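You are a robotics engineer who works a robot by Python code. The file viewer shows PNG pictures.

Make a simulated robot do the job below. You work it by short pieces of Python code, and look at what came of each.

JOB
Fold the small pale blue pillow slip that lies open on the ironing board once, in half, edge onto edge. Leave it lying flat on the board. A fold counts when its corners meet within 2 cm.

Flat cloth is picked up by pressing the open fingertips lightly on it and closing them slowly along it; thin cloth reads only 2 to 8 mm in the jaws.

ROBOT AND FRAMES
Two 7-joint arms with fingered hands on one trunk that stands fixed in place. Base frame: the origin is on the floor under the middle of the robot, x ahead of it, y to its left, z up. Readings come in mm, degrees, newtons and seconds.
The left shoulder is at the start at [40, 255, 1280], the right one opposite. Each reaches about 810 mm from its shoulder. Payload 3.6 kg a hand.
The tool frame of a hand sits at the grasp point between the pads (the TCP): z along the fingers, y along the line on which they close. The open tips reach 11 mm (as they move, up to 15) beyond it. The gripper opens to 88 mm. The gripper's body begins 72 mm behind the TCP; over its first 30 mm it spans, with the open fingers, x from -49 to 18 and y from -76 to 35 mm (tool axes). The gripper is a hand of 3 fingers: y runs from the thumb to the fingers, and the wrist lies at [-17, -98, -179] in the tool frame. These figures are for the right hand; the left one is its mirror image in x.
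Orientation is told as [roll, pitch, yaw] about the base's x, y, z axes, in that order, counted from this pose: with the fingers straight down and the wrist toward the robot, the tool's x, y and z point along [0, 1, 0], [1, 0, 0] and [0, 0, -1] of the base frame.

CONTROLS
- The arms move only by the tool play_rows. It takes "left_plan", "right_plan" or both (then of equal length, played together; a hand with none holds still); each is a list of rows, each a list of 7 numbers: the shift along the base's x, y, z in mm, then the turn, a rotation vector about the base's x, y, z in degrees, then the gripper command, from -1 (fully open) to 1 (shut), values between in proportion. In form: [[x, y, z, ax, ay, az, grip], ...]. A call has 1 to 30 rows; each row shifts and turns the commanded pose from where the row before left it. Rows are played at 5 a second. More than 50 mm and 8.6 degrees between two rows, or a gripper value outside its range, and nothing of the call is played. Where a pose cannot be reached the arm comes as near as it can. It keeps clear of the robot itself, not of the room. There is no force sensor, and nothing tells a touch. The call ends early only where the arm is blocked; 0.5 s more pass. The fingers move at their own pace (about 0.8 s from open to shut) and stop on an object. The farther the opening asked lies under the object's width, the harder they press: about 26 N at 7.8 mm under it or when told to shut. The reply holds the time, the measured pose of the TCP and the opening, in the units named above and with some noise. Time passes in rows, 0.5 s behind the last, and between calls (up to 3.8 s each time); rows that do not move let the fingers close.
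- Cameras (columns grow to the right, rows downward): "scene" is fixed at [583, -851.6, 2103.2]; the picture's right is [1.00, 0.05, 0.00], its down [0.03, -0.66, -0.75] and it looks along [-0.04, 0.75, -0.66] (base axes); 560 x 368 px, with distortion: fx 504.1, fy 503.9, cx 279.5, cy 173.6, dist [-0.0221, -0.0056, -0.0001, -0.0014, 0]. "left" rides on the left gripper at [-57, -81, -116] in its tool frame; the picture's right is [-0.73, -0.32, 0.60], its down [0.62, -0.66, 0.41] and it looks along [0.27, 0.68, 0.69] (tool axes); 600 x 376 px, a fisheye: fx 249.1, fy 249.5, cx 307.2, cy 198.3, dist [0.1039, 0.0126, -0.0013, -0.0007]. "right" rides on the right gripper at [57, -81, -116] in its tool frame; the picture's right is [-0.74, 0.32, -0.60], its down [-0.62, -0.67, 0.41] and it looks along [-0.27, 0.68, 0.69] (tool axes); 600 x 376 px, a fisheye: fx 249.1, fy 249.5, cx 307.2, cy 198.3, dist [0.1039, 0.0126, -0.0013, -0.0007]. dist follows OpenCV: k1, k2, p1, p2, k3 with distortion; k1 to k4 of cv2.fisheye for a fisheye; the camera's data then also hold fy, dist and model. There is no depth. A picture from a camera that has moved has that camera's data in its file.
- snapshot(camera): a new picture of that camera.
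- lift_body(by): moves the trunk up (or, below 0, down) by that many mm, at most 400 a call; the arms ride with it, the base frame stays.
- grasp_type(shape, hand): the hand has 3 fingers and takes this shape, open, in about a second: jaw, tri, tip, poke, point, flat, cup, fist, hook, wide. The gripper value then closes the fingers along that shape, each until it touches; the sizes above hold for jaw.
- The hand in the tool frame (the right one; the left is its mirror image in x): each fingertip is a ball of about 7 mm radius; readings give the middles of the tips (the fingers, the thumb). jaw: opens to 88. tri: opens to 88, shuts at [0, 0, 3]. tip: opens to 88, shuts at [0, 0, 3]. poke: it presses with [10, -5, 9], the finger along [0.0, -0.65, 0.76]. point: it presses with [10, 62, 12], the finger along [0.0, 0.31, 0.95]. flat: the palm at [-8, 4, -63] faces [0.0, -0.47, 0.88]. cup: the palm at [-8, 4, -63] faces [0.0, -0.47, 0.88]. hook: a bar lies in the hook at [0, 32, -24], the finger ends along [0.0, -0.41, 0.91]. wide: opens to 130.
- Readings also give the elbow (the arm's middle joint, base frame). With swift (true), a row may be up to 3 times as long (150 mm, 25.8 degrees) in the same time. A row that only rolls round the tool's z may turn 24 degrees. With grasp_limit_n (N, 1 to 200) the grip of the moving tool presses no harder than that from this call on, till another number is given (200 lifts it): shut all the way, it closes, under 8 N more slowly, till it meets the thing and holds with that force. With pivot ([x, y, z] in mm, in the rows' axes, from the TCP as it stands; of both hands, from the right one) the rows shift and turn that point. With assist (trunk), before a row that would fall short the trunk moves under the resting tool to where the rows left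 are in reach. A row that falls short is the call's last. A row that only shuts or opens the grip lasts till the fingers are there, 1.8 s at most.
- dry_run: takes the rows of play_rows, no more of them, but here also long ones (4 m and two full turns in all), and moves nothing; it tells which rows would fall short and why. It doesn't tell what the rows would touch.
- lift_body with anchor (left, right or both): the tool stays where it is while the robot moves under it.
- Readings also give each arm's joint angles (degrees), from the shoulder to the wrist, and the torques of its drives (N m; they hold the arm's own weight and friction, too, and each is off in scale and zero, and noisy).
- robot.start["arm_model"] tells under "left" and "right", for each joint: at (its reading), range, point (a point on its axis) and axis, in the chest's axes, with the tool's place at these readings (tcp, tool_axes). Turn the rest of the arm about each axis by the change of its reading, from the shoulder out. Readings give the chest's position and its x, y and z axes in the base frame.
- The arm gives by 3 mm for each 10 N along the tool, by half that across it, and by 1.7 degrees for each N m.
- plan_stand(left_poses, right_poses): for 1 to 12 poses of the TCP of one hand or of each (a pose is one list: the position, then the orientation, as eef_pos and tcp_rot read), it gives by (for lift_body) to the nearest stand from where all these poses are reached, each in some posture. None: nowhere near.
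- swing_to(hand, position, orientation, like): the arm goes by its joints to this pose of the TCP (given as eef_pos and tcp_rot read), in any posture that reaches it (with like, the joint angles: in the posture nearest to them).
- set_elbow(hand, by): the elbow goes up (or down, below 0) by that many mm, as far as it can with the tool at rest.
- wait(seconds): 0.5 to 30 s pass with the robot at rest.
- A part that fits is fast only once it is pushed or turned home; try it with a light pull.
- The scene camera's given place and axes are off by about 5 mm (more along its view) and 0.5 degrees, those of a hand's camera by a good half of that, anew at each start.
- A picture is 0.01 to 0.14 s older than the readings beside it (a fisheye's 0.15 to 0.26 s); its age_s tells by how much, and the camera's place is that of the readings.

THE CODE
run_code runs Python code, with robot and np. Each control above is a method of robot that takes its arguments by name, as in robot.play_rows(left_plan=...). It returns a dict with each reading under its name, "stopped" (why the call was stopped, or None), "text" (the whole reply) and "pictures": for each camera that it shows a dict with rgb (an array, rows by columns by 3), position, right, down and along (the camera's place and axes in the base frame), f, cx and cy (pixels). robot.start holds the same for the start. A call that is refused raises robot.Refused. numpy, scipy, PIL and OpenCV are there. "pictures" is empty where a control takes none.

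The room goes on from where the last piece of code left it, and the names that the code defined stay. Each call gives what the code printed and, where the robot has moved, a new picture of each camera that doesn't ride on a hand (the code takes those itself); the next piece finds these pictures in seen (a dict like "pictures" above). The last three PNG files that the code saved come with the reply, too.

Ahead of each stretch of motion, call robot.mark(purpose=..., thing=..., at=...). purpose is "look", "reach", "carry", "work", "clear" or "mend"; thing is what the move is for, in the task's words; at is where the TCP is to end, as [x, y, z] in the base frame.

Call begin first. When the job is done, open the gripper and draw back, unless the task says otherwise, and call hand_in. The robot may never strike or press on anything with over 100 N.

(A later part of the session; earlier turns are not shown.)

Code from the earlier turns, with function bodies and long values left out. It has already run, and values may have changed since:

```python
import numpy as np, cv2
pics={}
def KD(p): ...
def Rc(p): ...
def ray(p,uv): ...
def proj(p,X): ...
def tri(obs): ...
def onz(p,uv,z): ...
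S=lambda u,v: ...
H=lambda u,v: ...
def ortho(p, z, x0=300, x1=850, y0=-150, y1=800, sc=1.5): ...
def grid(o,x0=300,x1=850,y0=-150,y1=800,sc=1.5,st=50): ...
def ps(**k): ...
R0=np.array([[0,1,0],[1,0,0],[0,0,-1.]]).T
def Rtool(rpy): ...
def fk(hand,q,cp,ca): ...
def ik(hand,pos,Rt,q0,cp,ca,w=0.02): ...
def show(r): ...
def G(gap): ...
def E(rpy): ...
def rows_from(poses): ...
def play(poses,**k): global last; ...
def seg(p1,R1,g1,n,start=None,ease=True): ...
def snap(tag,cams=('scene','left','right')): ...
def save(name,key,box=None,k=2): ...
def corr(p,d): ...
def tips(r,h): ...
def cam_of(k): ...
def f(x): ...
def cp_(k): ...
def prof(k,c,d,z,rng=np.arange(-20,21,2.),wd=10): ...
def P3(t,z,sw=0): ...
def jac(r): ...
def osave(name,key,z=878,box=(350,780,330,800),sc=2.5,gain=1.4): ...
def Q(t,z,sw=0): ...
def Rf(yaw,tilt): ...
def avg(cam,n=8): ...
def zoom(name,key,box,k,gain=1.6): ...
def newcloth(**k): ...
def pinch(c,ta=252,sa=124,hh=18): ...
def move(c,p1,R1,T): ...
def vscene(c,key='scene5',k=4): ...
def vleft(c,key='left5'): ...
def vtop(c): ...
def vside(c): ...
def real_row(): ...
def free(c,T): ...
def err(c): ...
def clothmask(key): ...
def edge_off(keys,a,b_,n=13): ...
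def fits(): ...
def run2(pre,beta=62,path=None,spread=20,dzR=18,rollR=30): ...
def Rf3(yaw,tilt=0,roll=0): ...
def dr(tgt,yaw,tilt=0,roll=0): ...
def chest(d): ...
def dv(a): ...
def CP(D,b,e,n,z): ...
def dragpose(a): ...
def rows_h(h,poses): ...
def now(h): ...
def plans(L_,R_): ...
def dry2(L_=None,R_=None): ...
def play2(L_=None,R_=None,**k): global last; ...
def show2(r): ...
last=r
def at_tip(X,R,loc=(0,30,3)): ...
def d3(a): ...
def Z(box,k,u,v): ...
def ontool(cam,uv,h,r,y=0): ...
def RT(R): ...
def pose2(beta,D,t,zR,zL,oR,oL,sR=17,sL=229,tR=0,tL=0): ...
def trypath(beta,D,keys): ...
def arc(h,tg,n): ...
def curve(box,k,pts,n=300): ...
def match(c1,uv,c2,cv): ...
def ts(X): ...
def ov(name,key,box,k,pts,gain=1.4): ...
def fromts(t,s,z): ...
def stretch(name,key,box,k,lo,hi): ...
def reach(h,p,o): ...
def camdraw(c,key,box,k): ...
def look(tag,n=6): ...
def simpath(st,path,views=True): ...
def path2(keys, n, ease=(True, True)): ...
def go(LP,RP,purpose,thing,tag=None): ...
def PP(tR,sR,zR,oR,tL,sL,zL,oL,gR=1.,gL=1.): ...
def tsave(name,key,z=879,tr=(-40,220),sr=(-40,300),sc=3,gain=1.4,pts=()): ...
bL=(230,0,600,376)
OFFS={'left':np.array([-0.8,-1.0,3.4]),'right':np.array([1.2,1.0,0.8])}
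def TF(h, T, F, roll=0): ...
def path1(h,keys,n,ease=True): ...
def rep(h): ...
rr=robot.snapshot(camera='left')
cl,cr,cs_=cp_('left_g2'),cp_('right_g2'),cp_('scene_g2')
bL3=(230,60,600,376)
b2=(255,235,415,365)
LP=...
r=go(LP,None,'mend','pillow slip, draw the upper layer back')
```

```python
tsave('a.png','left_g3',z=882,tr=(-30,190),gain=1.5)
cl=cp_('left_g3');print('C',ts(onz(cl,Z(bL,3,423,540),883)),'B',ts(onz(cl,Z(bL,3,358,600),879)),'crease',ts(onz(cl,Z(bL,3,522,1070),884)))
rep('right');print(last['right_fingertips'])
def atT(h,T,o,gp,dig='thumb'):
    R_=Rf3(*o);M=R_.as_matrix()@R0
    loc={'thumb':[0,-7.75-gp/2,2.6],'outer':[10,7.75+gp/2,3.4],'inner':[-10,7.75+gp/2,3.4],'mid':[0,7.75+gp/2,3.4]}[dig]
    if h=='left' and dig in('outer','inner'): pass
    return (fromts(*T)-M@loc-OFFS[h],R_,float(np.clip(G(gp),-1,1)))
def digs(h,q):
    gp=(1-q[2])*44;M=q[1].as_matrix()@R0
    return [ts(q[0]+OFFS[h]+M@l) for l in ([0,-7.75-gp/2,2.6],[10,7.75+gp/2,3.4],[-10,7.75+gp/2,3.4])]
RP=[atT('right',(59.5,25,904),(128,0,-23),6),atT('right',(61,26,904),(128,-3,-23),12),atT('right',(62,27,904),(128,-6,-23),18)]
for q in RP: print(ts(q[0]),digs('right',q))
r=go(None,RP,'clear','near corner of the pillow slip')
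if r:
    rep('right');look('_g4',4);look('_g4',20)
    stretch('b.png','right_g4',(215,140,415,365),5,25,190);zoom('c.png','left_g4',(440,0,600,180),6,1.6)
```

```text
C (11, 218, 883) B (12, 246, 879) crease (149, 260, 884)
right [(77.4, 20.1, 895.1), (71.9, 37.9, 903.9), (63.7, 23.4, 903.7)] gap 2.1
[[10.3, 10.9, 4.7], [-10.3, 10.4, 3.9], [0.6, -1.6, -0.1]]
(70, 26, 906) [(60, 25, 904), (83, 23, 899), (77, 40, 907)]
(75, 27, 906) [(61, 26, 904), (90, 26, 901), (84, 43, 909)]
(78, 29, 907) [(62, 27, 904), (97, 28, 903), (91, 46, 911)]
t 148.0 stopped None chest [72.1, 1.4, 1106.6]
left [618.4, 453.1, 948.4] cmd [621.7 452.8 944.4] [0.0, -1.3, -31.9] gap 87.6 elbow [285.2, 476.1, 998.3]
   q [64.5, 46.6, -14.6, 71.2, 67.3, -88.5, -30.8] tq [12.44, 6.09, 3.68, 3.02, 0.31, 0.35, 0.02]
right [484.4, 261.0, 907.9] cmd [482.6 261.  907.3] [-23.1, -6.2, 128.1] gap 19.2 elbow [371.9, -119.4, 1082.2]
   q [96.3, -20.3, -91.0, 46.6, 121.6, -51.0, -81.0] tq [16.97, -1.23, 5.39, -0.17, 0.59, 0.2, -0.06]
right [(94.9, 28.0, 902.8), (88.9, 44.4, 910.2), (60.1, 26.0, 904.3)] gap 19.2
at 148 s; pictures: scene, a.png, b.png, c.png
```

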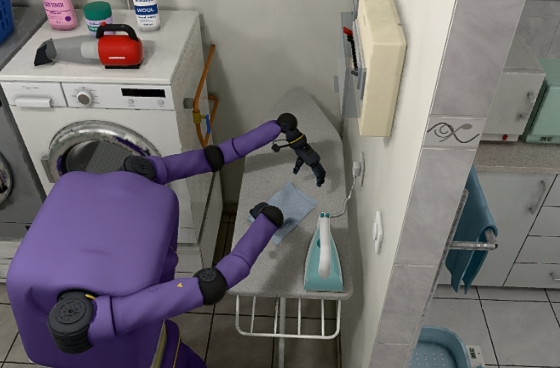

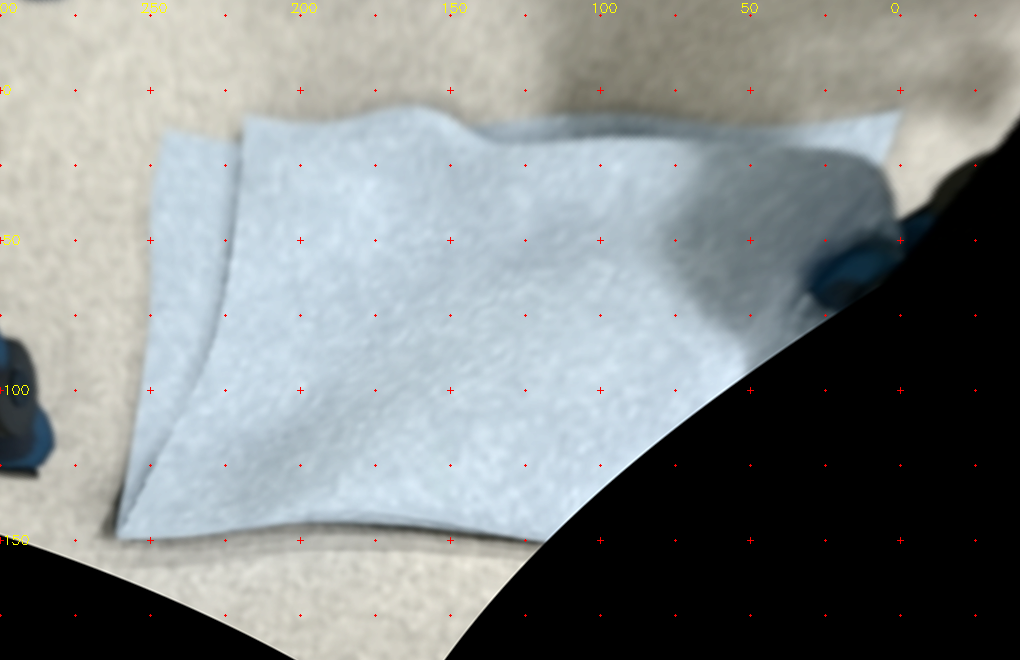

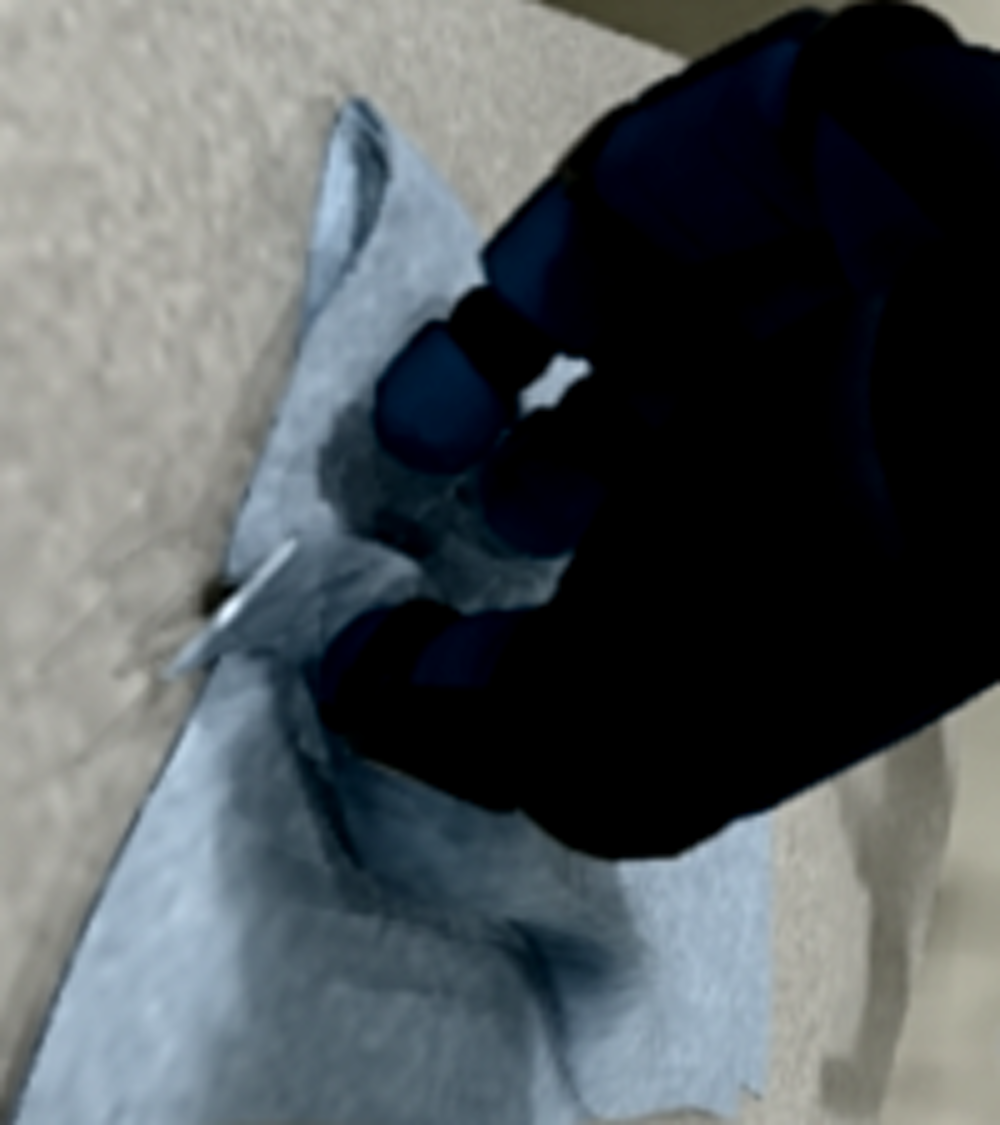

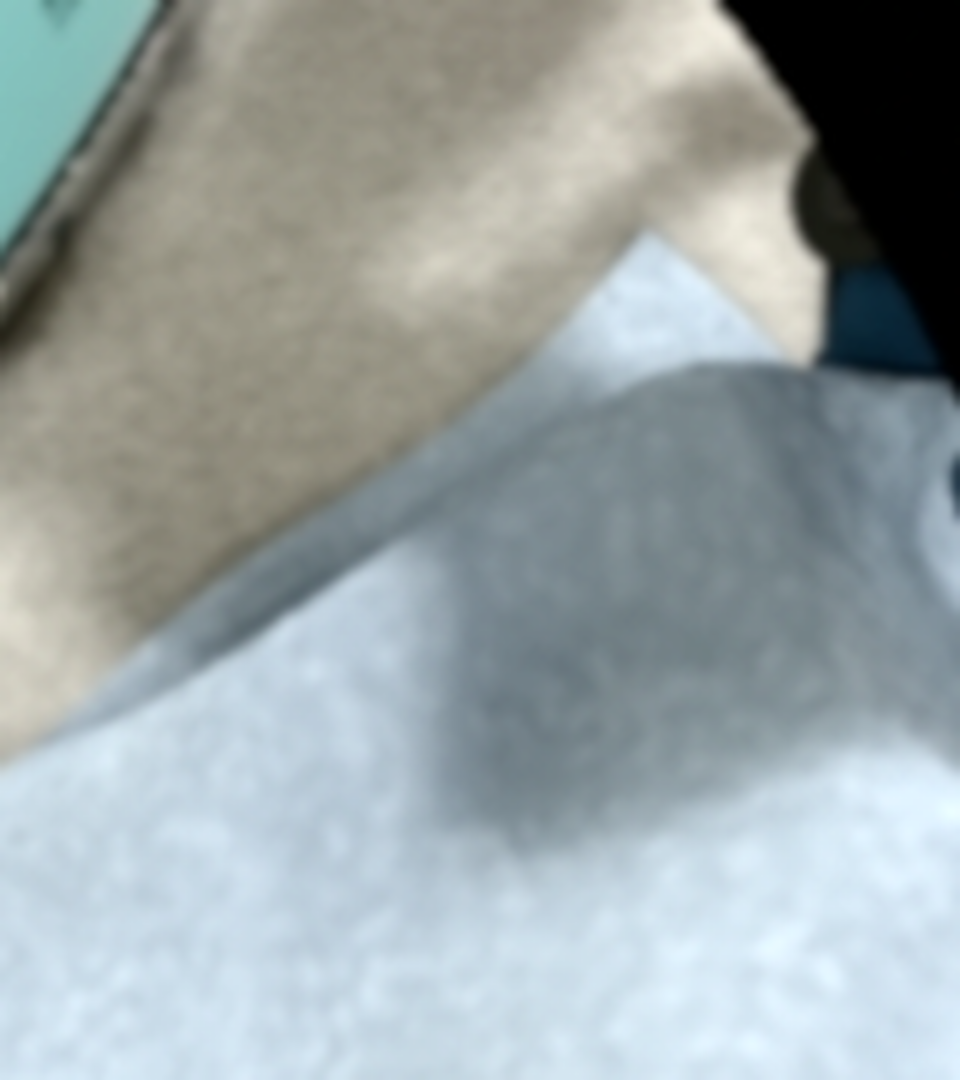

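```python
pics['right_g4']=avg('right',50);pics['scene_g4']=avg('scene',60)
cl,cr,cs_=cp_('left_g4'),cp_('right_g4'),cp_('scene_g4')
b2=(215,140,415,365)
print('cam',ts(cr['position']))
for nm,uv in [('D',(165,678)),('apex',(297,538)),('crest2',(420,572)),('edge1',(225,655)),('edge2',(272,660)),('edge3',(290,740)),('edge4',(355,865)),('edge5',(515,935)),('foot',(228,575)),('crease',(352,97))]:
    print(nm,[ts(onz(cr,Z(b2,5,*uv),z)) for z in (882,888,895,902,910)])
stretch('a.png','right_g4',(235,225,335,335),10,30,150)
stretch('b.png','scene_g4',(255,195,315,250),17,50,170)
tsave('c.png','left_g4',z=900,tr=(-30,120),sr=(-50,150),sc=5,gain=1.7)
```

```text
cam (20, -87, 981)
D [(55, 14, 882), (53, 8, 888), (50, 1, 895), (48, -6, 902), (45, -15, 910)]
apex [(80, 33, 882), (76, 26, 888), (72, 17, 895), (68, 9, 902), (63, -1, 910)]
crest2 [(87, 63, 882), (82, 54, 888), (78, 44, 895), (73, 33, 902), (68, 21, 910)]
edge1 [(61, 23, 882), (58, 17, 888), (55, 9, 895), (53, 1, 902), (49, -8, 910)]
edge2 [(63, 32, 882), (60, 25, 888), (57, 16, 895), (54, 8, 902), (51, -2, 910)]
edge3 [(54, 38, 882), (52, 31, 888), (50, 22, 895), (47, 13, 902), (45, 3, 910)]
edge4 [(42, 56, 882), (40, 47, 888), (39, 37, 895), (37, 27, 902), (36, 15, 910)]
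edge5 [(38, 103, 882), (37, 91, 888), (36, 78, 895), (34, 64, 902), (33, 49, 910)]
foot [(70, 21, 882), (67, 15, 888), (64, 7, 895), (60, -1, 902), (56, -9, 910)]
crease [(153, 28, 882), (145, 21, 888), (136, 13, 895), (126, 5, 902), (116, -4, 910)]
at 148 s; pictures: a.png, b.png, c.png
```

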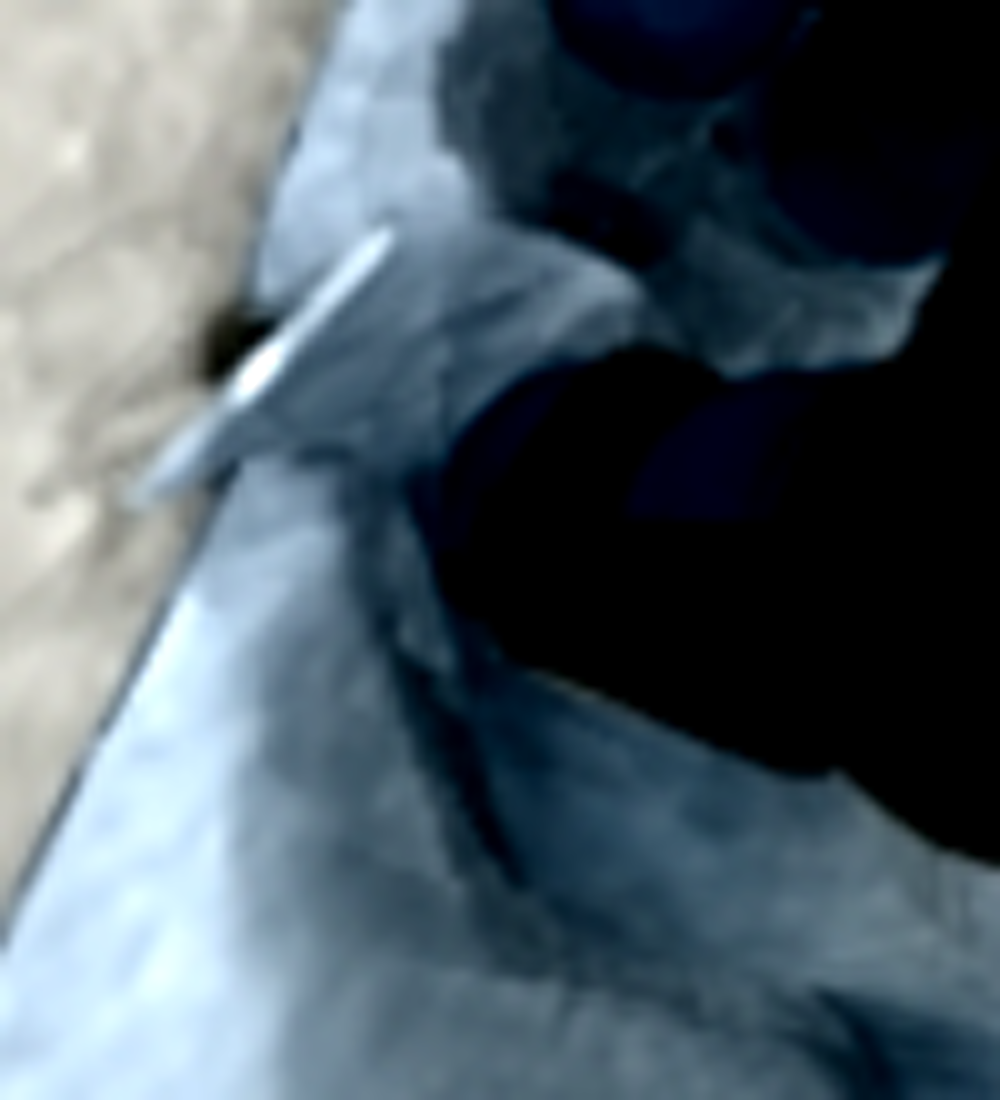

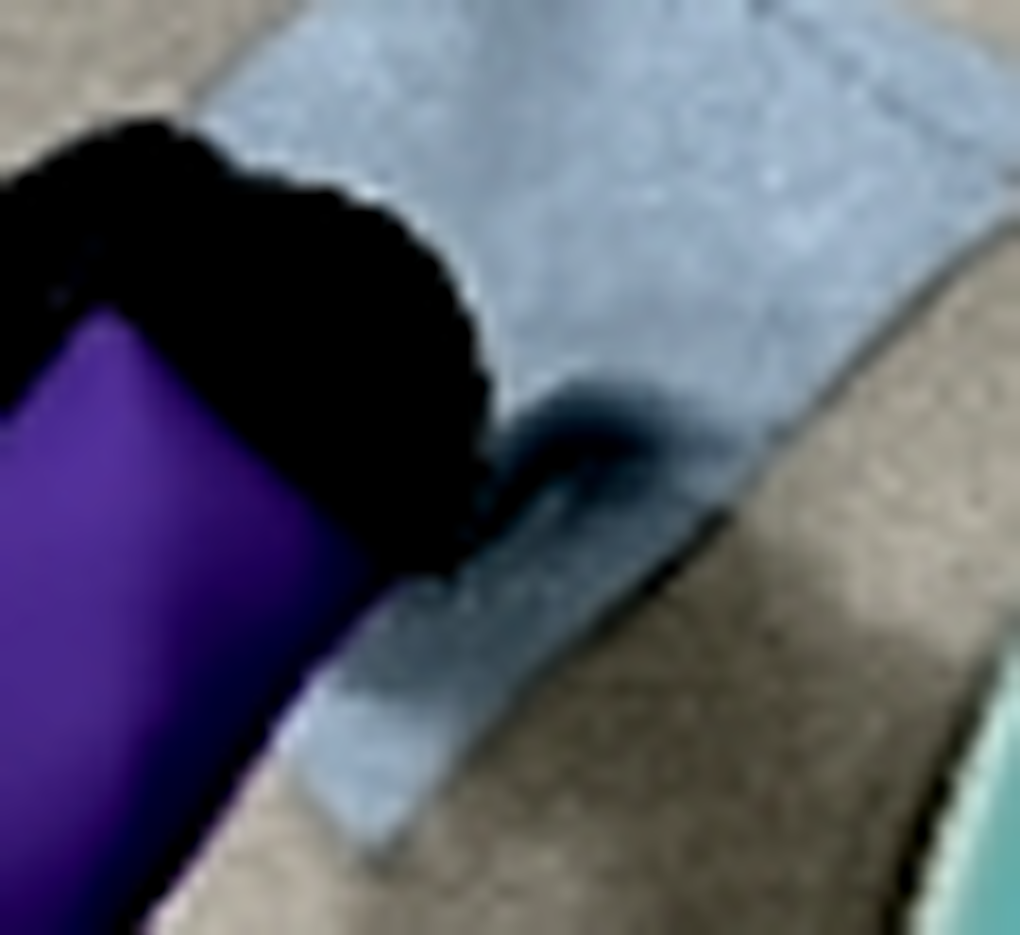

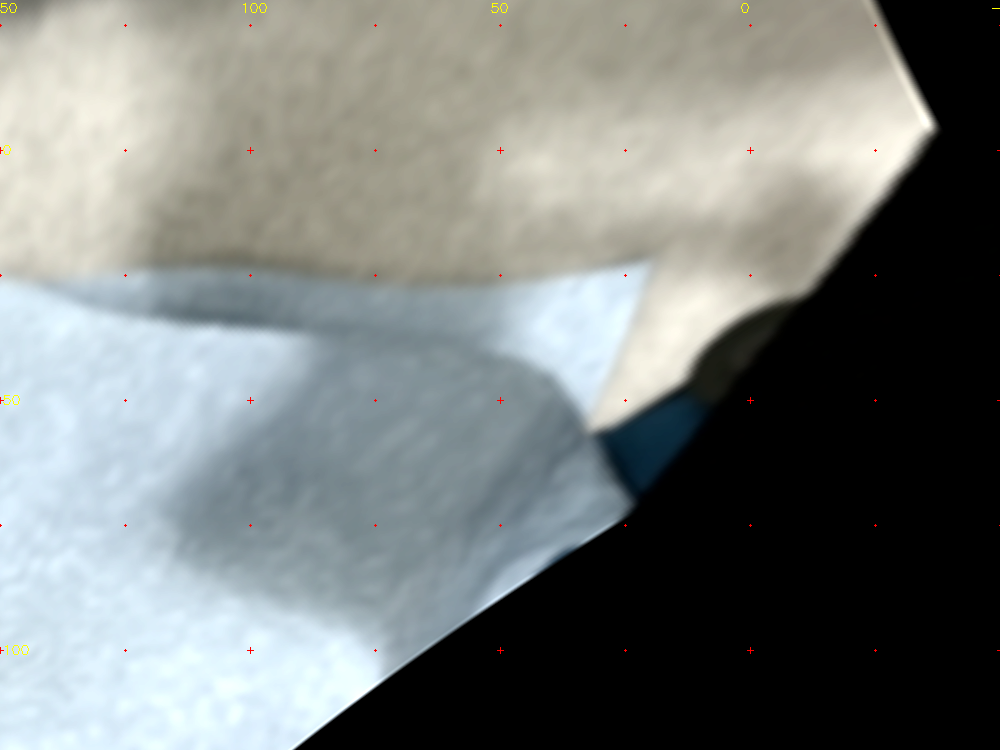

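```python
RP=[atT('right',(64,25,902.5),(126,-9,-23),18),atT('right',(68,23.5,900),(124,-12,-23),18),atT('right',(71,22,896.5),(122,-15,-23),18),atT('right',(71.5,21.5,893),(120,-17,-23),18)]
for q in RP: print(ts(q[0]),digs('right',q))
r=go(None,RP,'work','pillow slip, lay the near corner over')
if r:
    rep('right');look('_g5',4);look('_g5',24)
    stretch('b.png','right_g5',(215,140,415,365),5,25,190);stretch('a.png','right_g5',(235,225,335,335),10,30,150);zoom('c.png','left_g5',(440,0,600,180),6,1.6)
```

```text
(80, 28, 907) [(64, 25, 902), (99, 28, 903), (92, 45, 911)]
(84, 27, 905) [(68, 23, 900), (103, 27, 902), (95, 44, 910)]
(86, 26, 902) [(71, 22, 896), (105, 27, 901), (96, 43, 908)]
(86, 26, 899) [(71, 21, 893), (106, 28, 898), (96, 43, 906)]
t 149.2 stopped None chest [72.1, 1.2, 1106.6]
left [618.4, 453.0, 948.4] cmd [621.7 452.8 944.4] [0.0, -1.3, -31.9] gap 87.6 elbow [285.2, 476.1, 998.3]
   q [64.5, 46.6, -14.6, 71.2, 67.3, -88.5, -30.8] tq [12.62, 5.79, 3.48, 3.17, 0.26, 0.32, 0.05]
right [475.3, 261.3, 900.2] cmd [474.  262.4 899.4] [-23.1, -17.1, 120.2] gap 19.1 elbow [382.4, -155.9, 1056.6]
   q [91.6, -12.7, -90.7, 59.5, 120.0, -37.4, -72.4] tq [17.15, -1.34, 6.24, 0.32, 0.43, 0.33, -0.03]
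right [(104.5, 25.7, 898.8), (94.7, 41.9, 906.6), (70.7, 19.3, 892.9)] gap 19.1
at 149 s; pictures: scene, b.png, a.png, c.png
```

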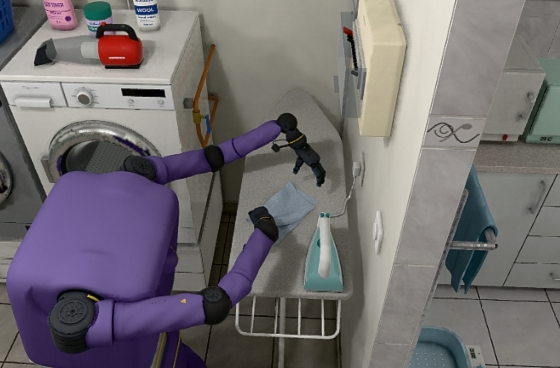

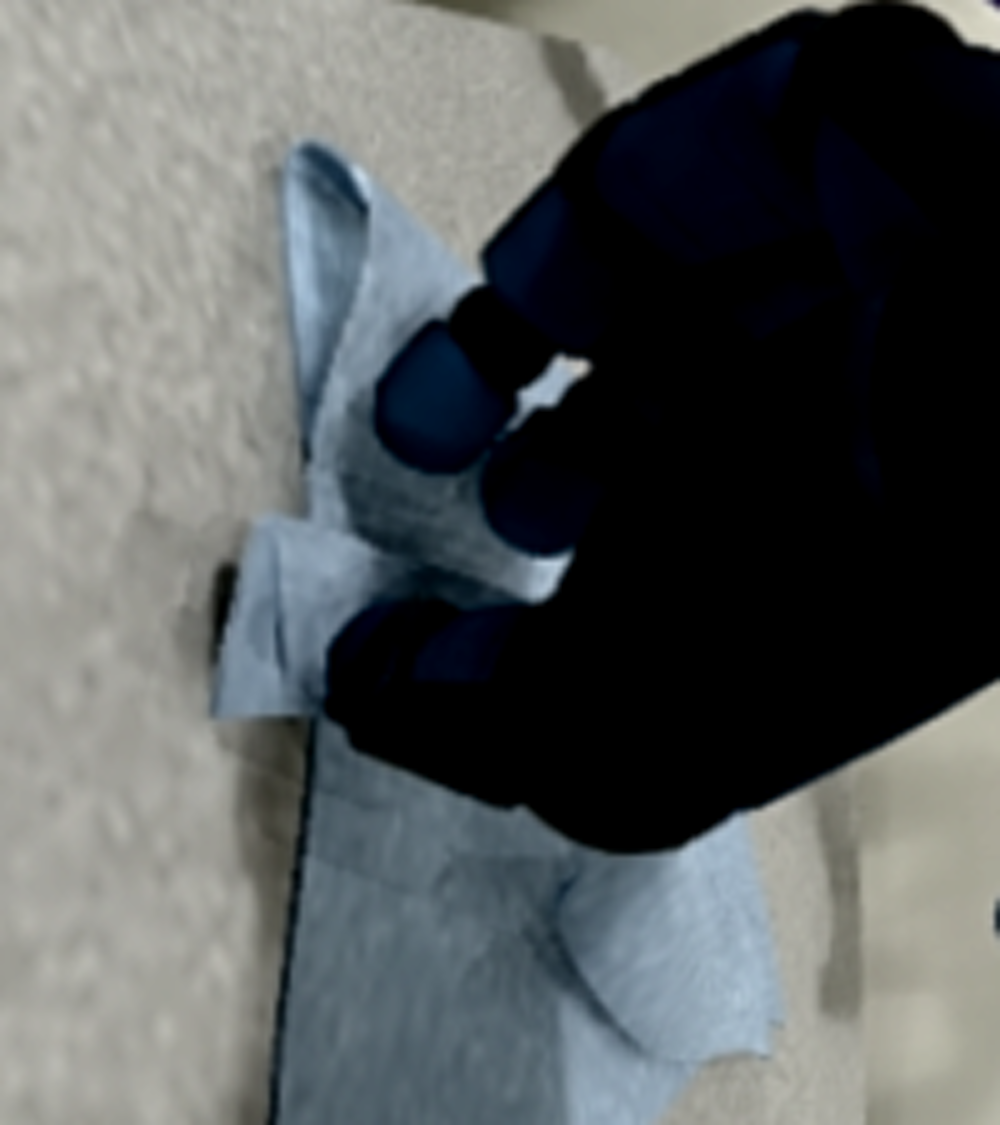

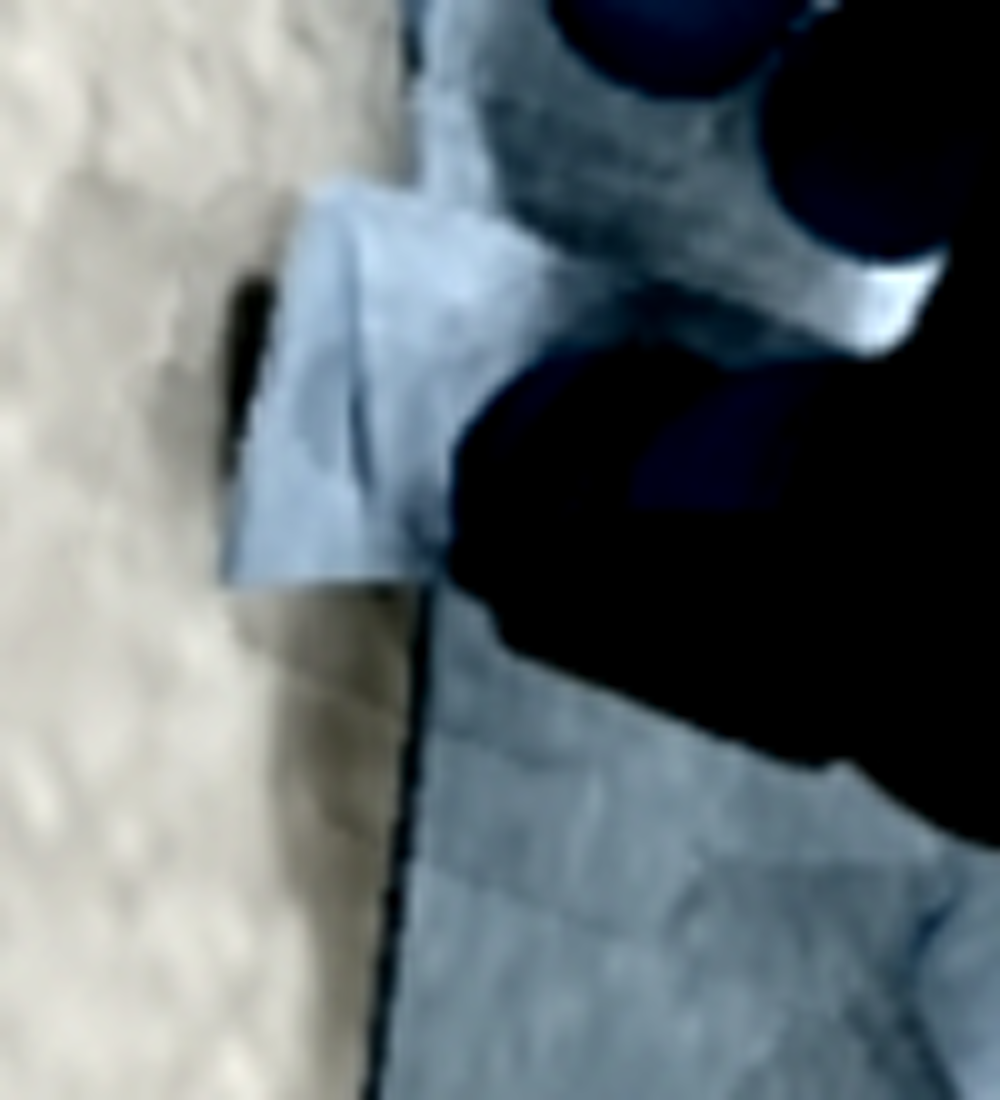

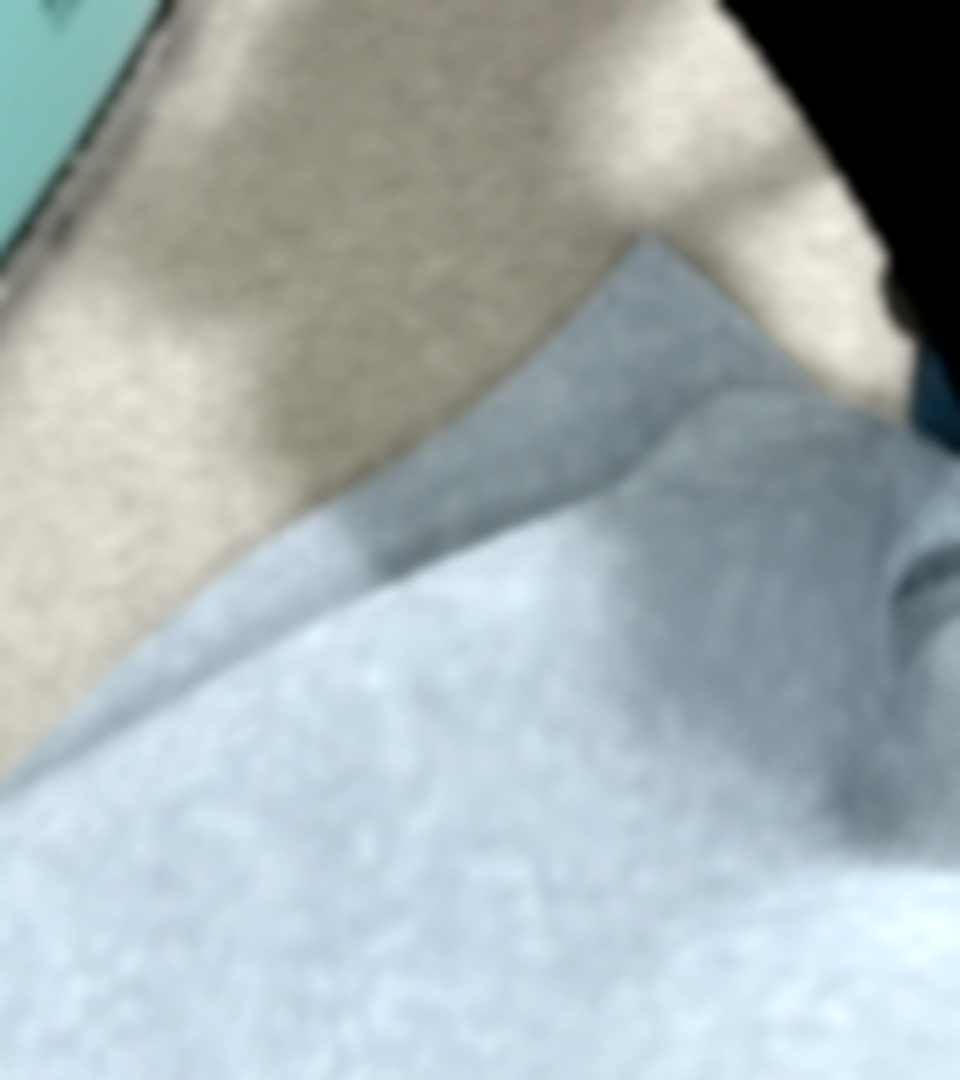

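```python
cl,cr,cs_=cp_('left_g5'),cp_('right_g5'),cp_('scene_g5')
b2=(215,140,415,365)
print('cam',ts(cr['position']))
for nm,uv in [('D',(213,718)),('apex',(262,520)),('edge1',(318,715)),('lower side',(308,470)),('lower side2',(300,850)),('lower side3',(275,1100)),('crease',(300,142)),('looptop',(368,205)),('topedge',(345,320)),('hood',(560,900))]:
    print(nm,[ts(onz(cr,Z(b2,5,*uv),z)) for z in (880,884,888,895,902)])
tsave('a.png','right_g5',z=884,tr=(0,170),sr=(-30,170),sc=5,gain=1.7)
tsave('b.png','scene_g5',z=884,tr=(-30,190),gain=1.5)
```

```text
cam (33, -104, 955)
D [(63, 3, 880), (61, -3, 884), (60, -8, 888), (57, -18, 895), (54, -28, 902)]
apex [(88, 15, 880), (85, 9, 884), (83, 3, 888), (77, -9, 895), (72, -20, 902)]
edge1 [(66, 25, 880), (64, 18, 884), (63, 11, 888), (60, -1, 895), (57, -13, 902)]
lower side [(99, 27, 880), (95, 20, 884), (92, 13, 888), (86, 1, 895), (80, -11, 902)]
lower side2 [(50, 18, 880), (49, 11, 884), (48, 5, 888), (47, -6, 895), (45, -18, 902)]
lower side3 [(25, 9, 880), (25, 3, 884), (26, -3, 888), (26, -14, 895), (27, -24, 902)]
crease [(157, 32, 880), (150, 25, 884), (144, 18, 888), (132, 5, 895), (121, -8, 902)]
looptop [(158, 55, 880), (151, 46, 884), (144, 38, 888), (133, 23, 895), (121, 8, 902)]
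topedge [(129, 42, 880), (124, 34, 884), (119, 27, 888), (110, 13, 895), (101, -1, 902)]
hood [(45, 95, 880), (44, 85, 884), (44, 74, 888), (43, 56, 895), (42, 37, 902)]
at 149 s; pictures: a.png, b.png
```

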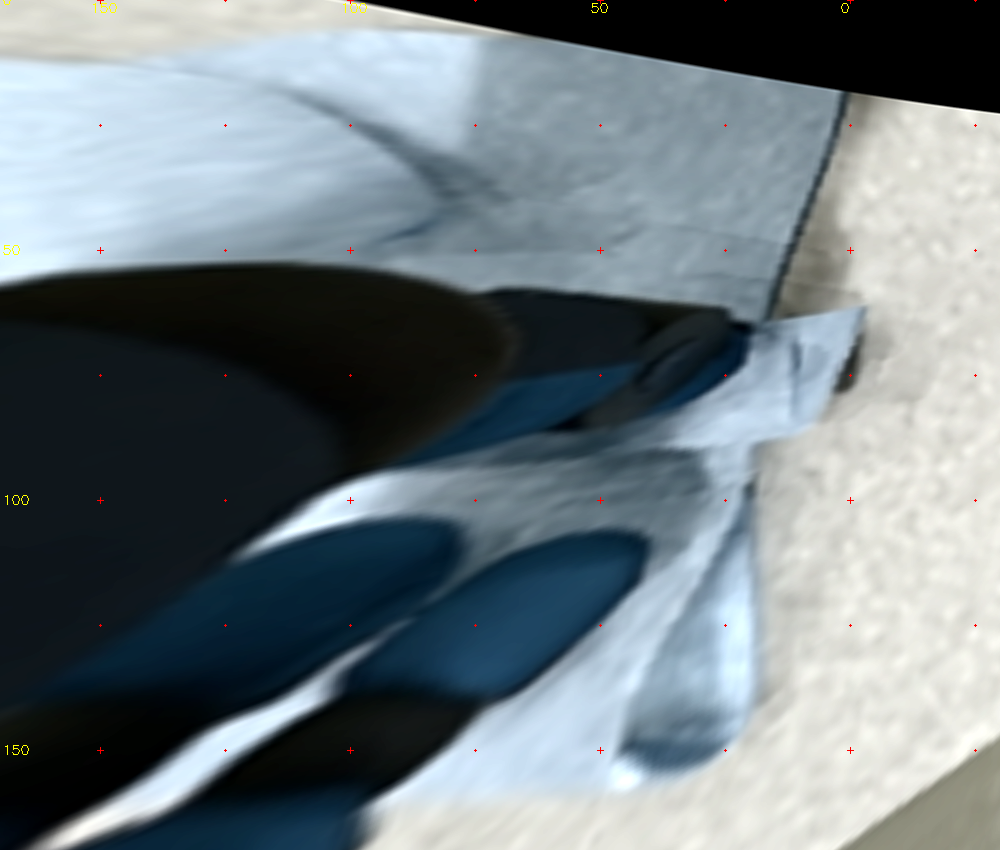

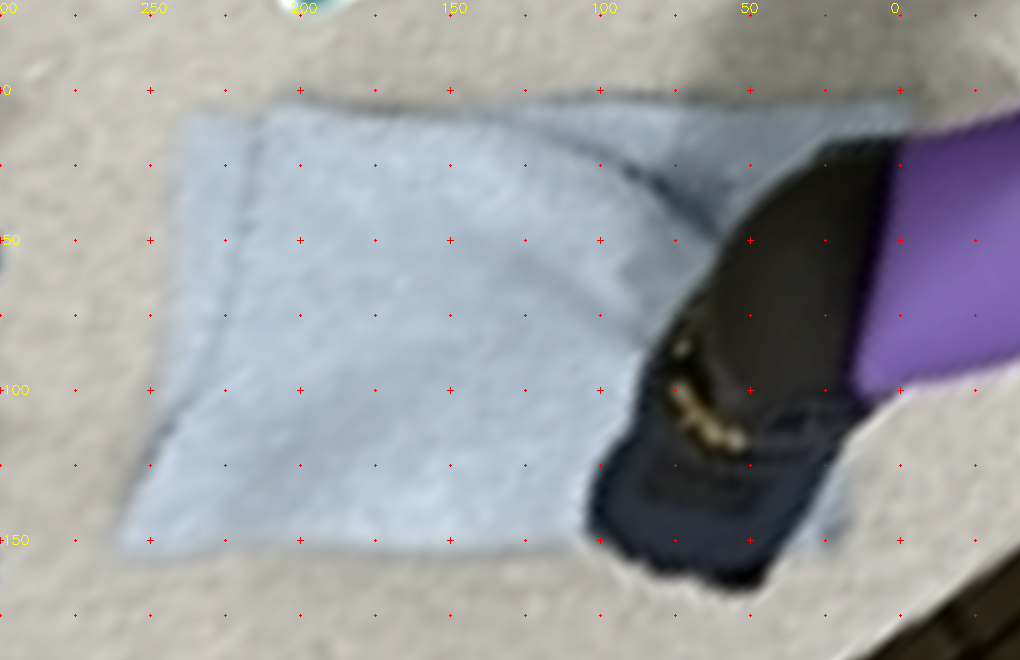

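```python
from scipy.optimize import least_squares
def TO(h,T,Fo,roll,dig=10):
    T=np.array(T,float);d=fromts(*Fo)-fromts(*T)
    def f(x):
        M=Rf3(x[0],x[1],roll).as_matrix()@R0
        return M@np.array([dig,15.5+x[2],0.8])-d
    o=least_squares(f,[np.degrees(np.arctan2(d[1],d[0])),0,np.linalg.norm(d)-15]).x
    return atT(h,T,(o[0],o[1],roll),o[2]),o
RP=[];Os=[]
KS=[((71.5,21.5,892),(110,33,896)),((71,21.5,891),(114,36,892)),((69,21.5,890.5),(116,37,889.5))]
for i in range(1,10): KS.append(((69-4.7*i,21.5-0.15*i,890.5-0.12*i),(116,37,889.5)))
KS+=[((22.5,20,889.4),(116,37,894)),((18.5,20,889.4),(115,37,900)),((14.5,20,889.4),(114,37,904))]
for T,Fo in KS:
    q,o=TO('right',T,Fo,-23);RP.append(q);Os.append(o)
print(np.round(Os,1))
r=go(None,RP,'work','pillow slip, draw the near corner onto its mate')
if r:
    rep('right');look('_g6',4);look('_g6',24)
    stretch('b.png','right_g6',(175,100,415,376),4,25,190);tsave('a.png','left_g6',z=882,tr=(-30,190),gain=1.5);tsave('c.png','scene_g6',z=882,tr=(-30,190),gain=1.5)
```

```text
[[115.6 -12.6  23.6]
 [115.1  -7.3  28.8]
 [116.4  -4.3  33. ]
 [118.7  -4.1  37.6]
 [120.6  -3.8  42.2]
 [122.3  -3.7  46.8]
 [123.7  -3.5  51.5]
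 [125.   -3.4  56.2]
 [126.1  -3.3  60.8]
 [127.   -3.2  65.5]
 [127.9  -3.1  70.1]
 [128.7  -3.   74.8]
 [129.3  -5.6  79.1]
 [129.8  -8.9  82.5]
 [130.3 -10.9  86. ]]
t 152.9 stopped None chest [71.6, 2.0, 1108.0]
left [618.4, 453.3, 948.4] cmd [621.7 452.8 944.4] [0.0, -1.3, -31.9] gap 87.6 elbow [281.1, 475.6, 998.7]
   q [64.3, 46.5, -14.7, 71.0, 67.3, -88.2, -31.0] tq [12.37, 6.04, 3.52, 3.2, 0.24, 0.33, 0.04]
right [498.4, 254.5, 898.9] cmd [495.7 252.7 900.5] [-22.7, -11.3, 130.3] gap 80.5 elbow [360.3, -109.4, 1061.8]
   q [89.5, -21.8, -80.4, 37.5, 118.1, -58.6, -90.7] tq [17.19, -2.33, 4.8, 1.28, 0.75, 0.05, -0.08]
right [(112.5, 38.2, 902.5), (105.5, 55.5, 908.9), (13.6, 21.2, 887.4)] gap 80.5
at 159 s; pictures: scene, b.png, a.png, c.png
```

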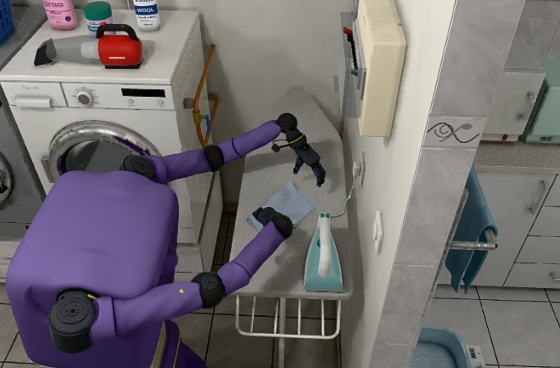

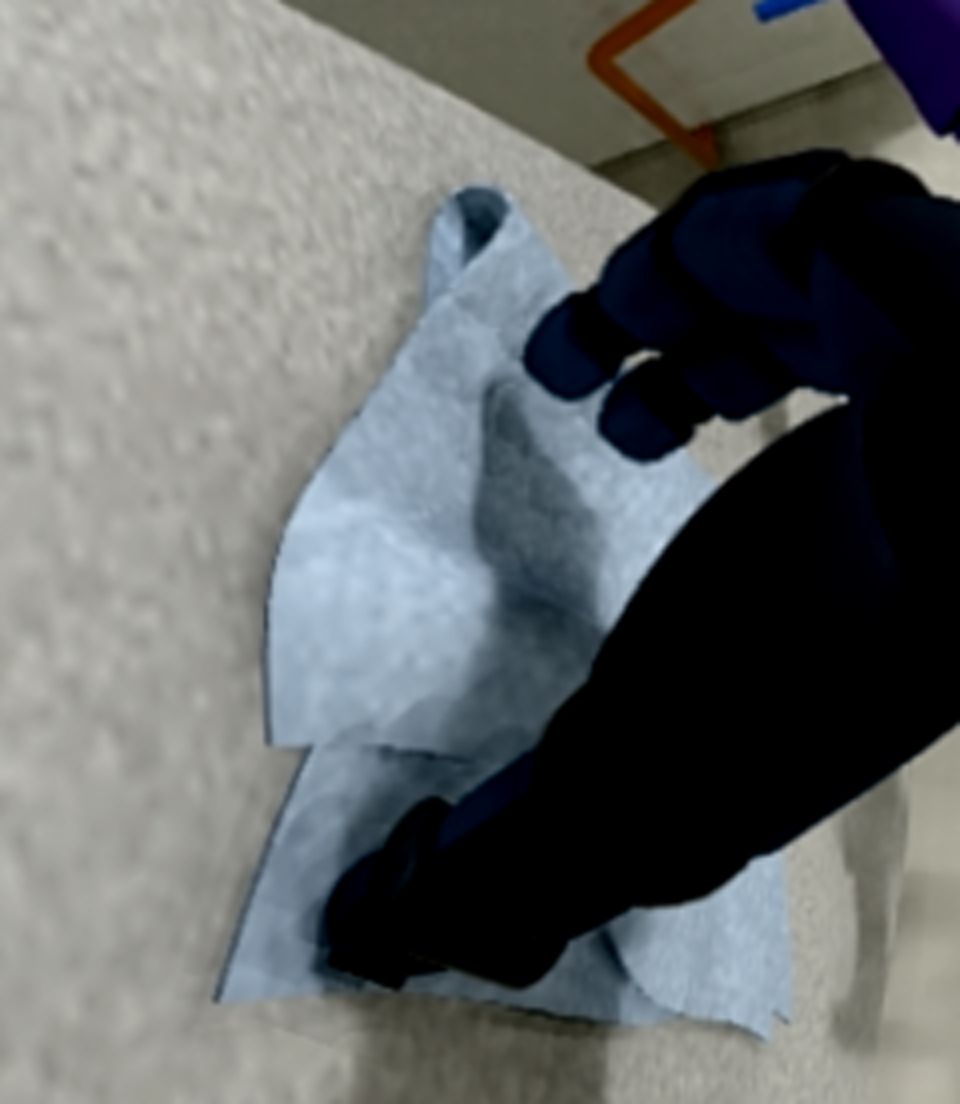

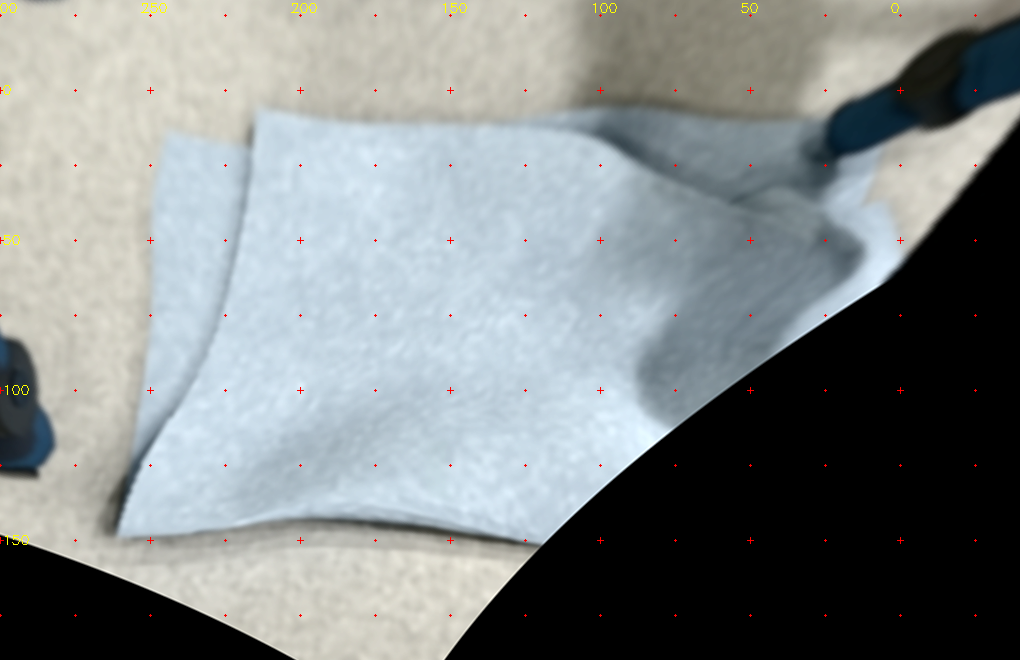

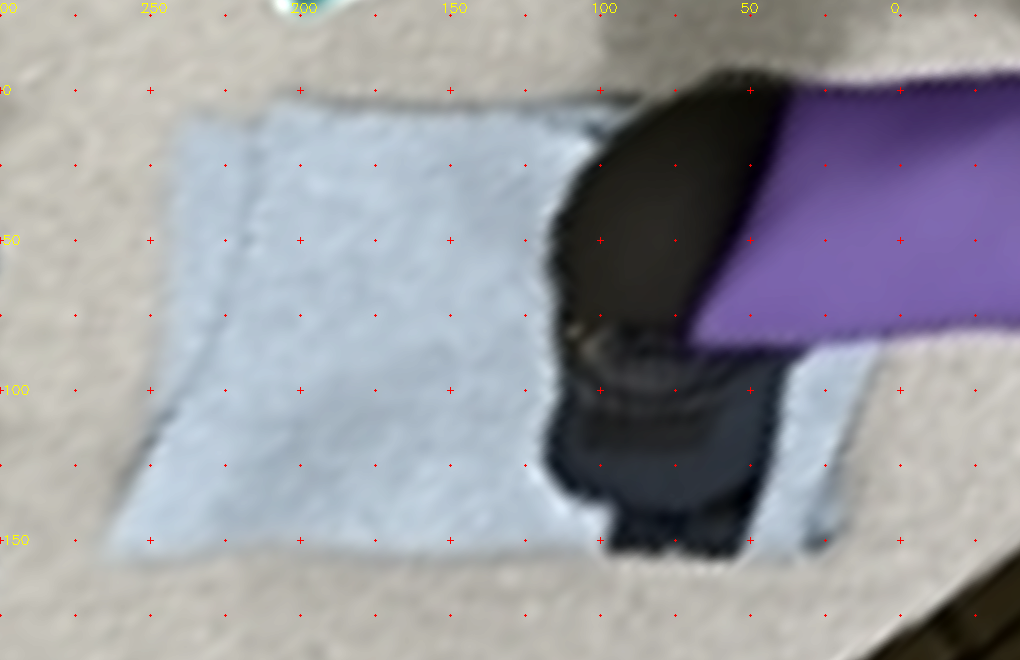

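```python
pics['right_g6']=avg('right',40)
cl,cr,cs_=cp_('left_g6'),cp_('right_g6'),cp_('scene_g6')
b2=(175,100,415,376)
print('cam',ts(cr['position']))
for nm,uv in [('D',(269,745)),('A',(216,1002)),('side1',(268,610)),('side2',(290,515)),('side3',(360,415)),('side4',(430,312)),('edge1',(380,748)),('edge2',(470,763)),('crease',(480,185)),('looptop',(513,205)),('loopbot',(432,230))]:
    print(nm,[ts(onz(cr,Z(b2,4,*uv),z)) for z in (880,884,888,895,902)])
tsave('a.png','right_g6',z=883,tr=(-10,170),sr=(-30,170),sc=5,gain=1.7)
zoom('b.png','left_g6',(440,0,600,180),6,1.6)
stretch('c.png','right_g6',(225,200,385,366),6,20,150)
```

```text
cam (-5, -86, 965)
D [(32, 3, 880), (30, -1, 884), (28, -6, 888), (25, -13, 895), (22, -20, 902)]
A [(1, 0, 880), (1, -4, 884), (0, -8, 888), (0, -15, 895), (-1, -22, 902)]
side1 [(48, -1, 880), (46, -5, 884), (43, -9, 888), (39, -16, 895), (34, -23, 902)]
side2 [(63, -1, 880), (60, -5, 884), (56, -9, 888), (51, -16, 895), (45, -23, 902)]
side3 [(87, 10, 880), (83, 6, 884), (78, 1, 888), (71, -7, 895), (63, -15, 902)]
side4 [(121, 25, 880), (115, 20, 884), (109, 15, 888), (99, 5, 895), (89, -4, 902)]
edge1 [(38, 25, 880), (36, 20, 884), (34, 15, 888), (31, 6, 895), (27, -4, 902)]
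edge2 [(43, 50, 880), (41, 43, 884), (39, 37, 888), (35, 26, 895), (31, 14, 902)]
crease [(171, 38, 880), (163, 32, 884), (154, 26, 888), (140, 16, 895), (125, 6, 902)]
looptop [(179, 53, 880), (171, 46, 884), (162, 40, 888), (147, 28, 895), (132, 17, 902)]
loopbot [(141, 22, 880), (134, 17, 884), (127, 12, 888), (115, 3, 895), (103, -6, 902)]
at 163 s; pictures: a.png, b.png, c.png
```

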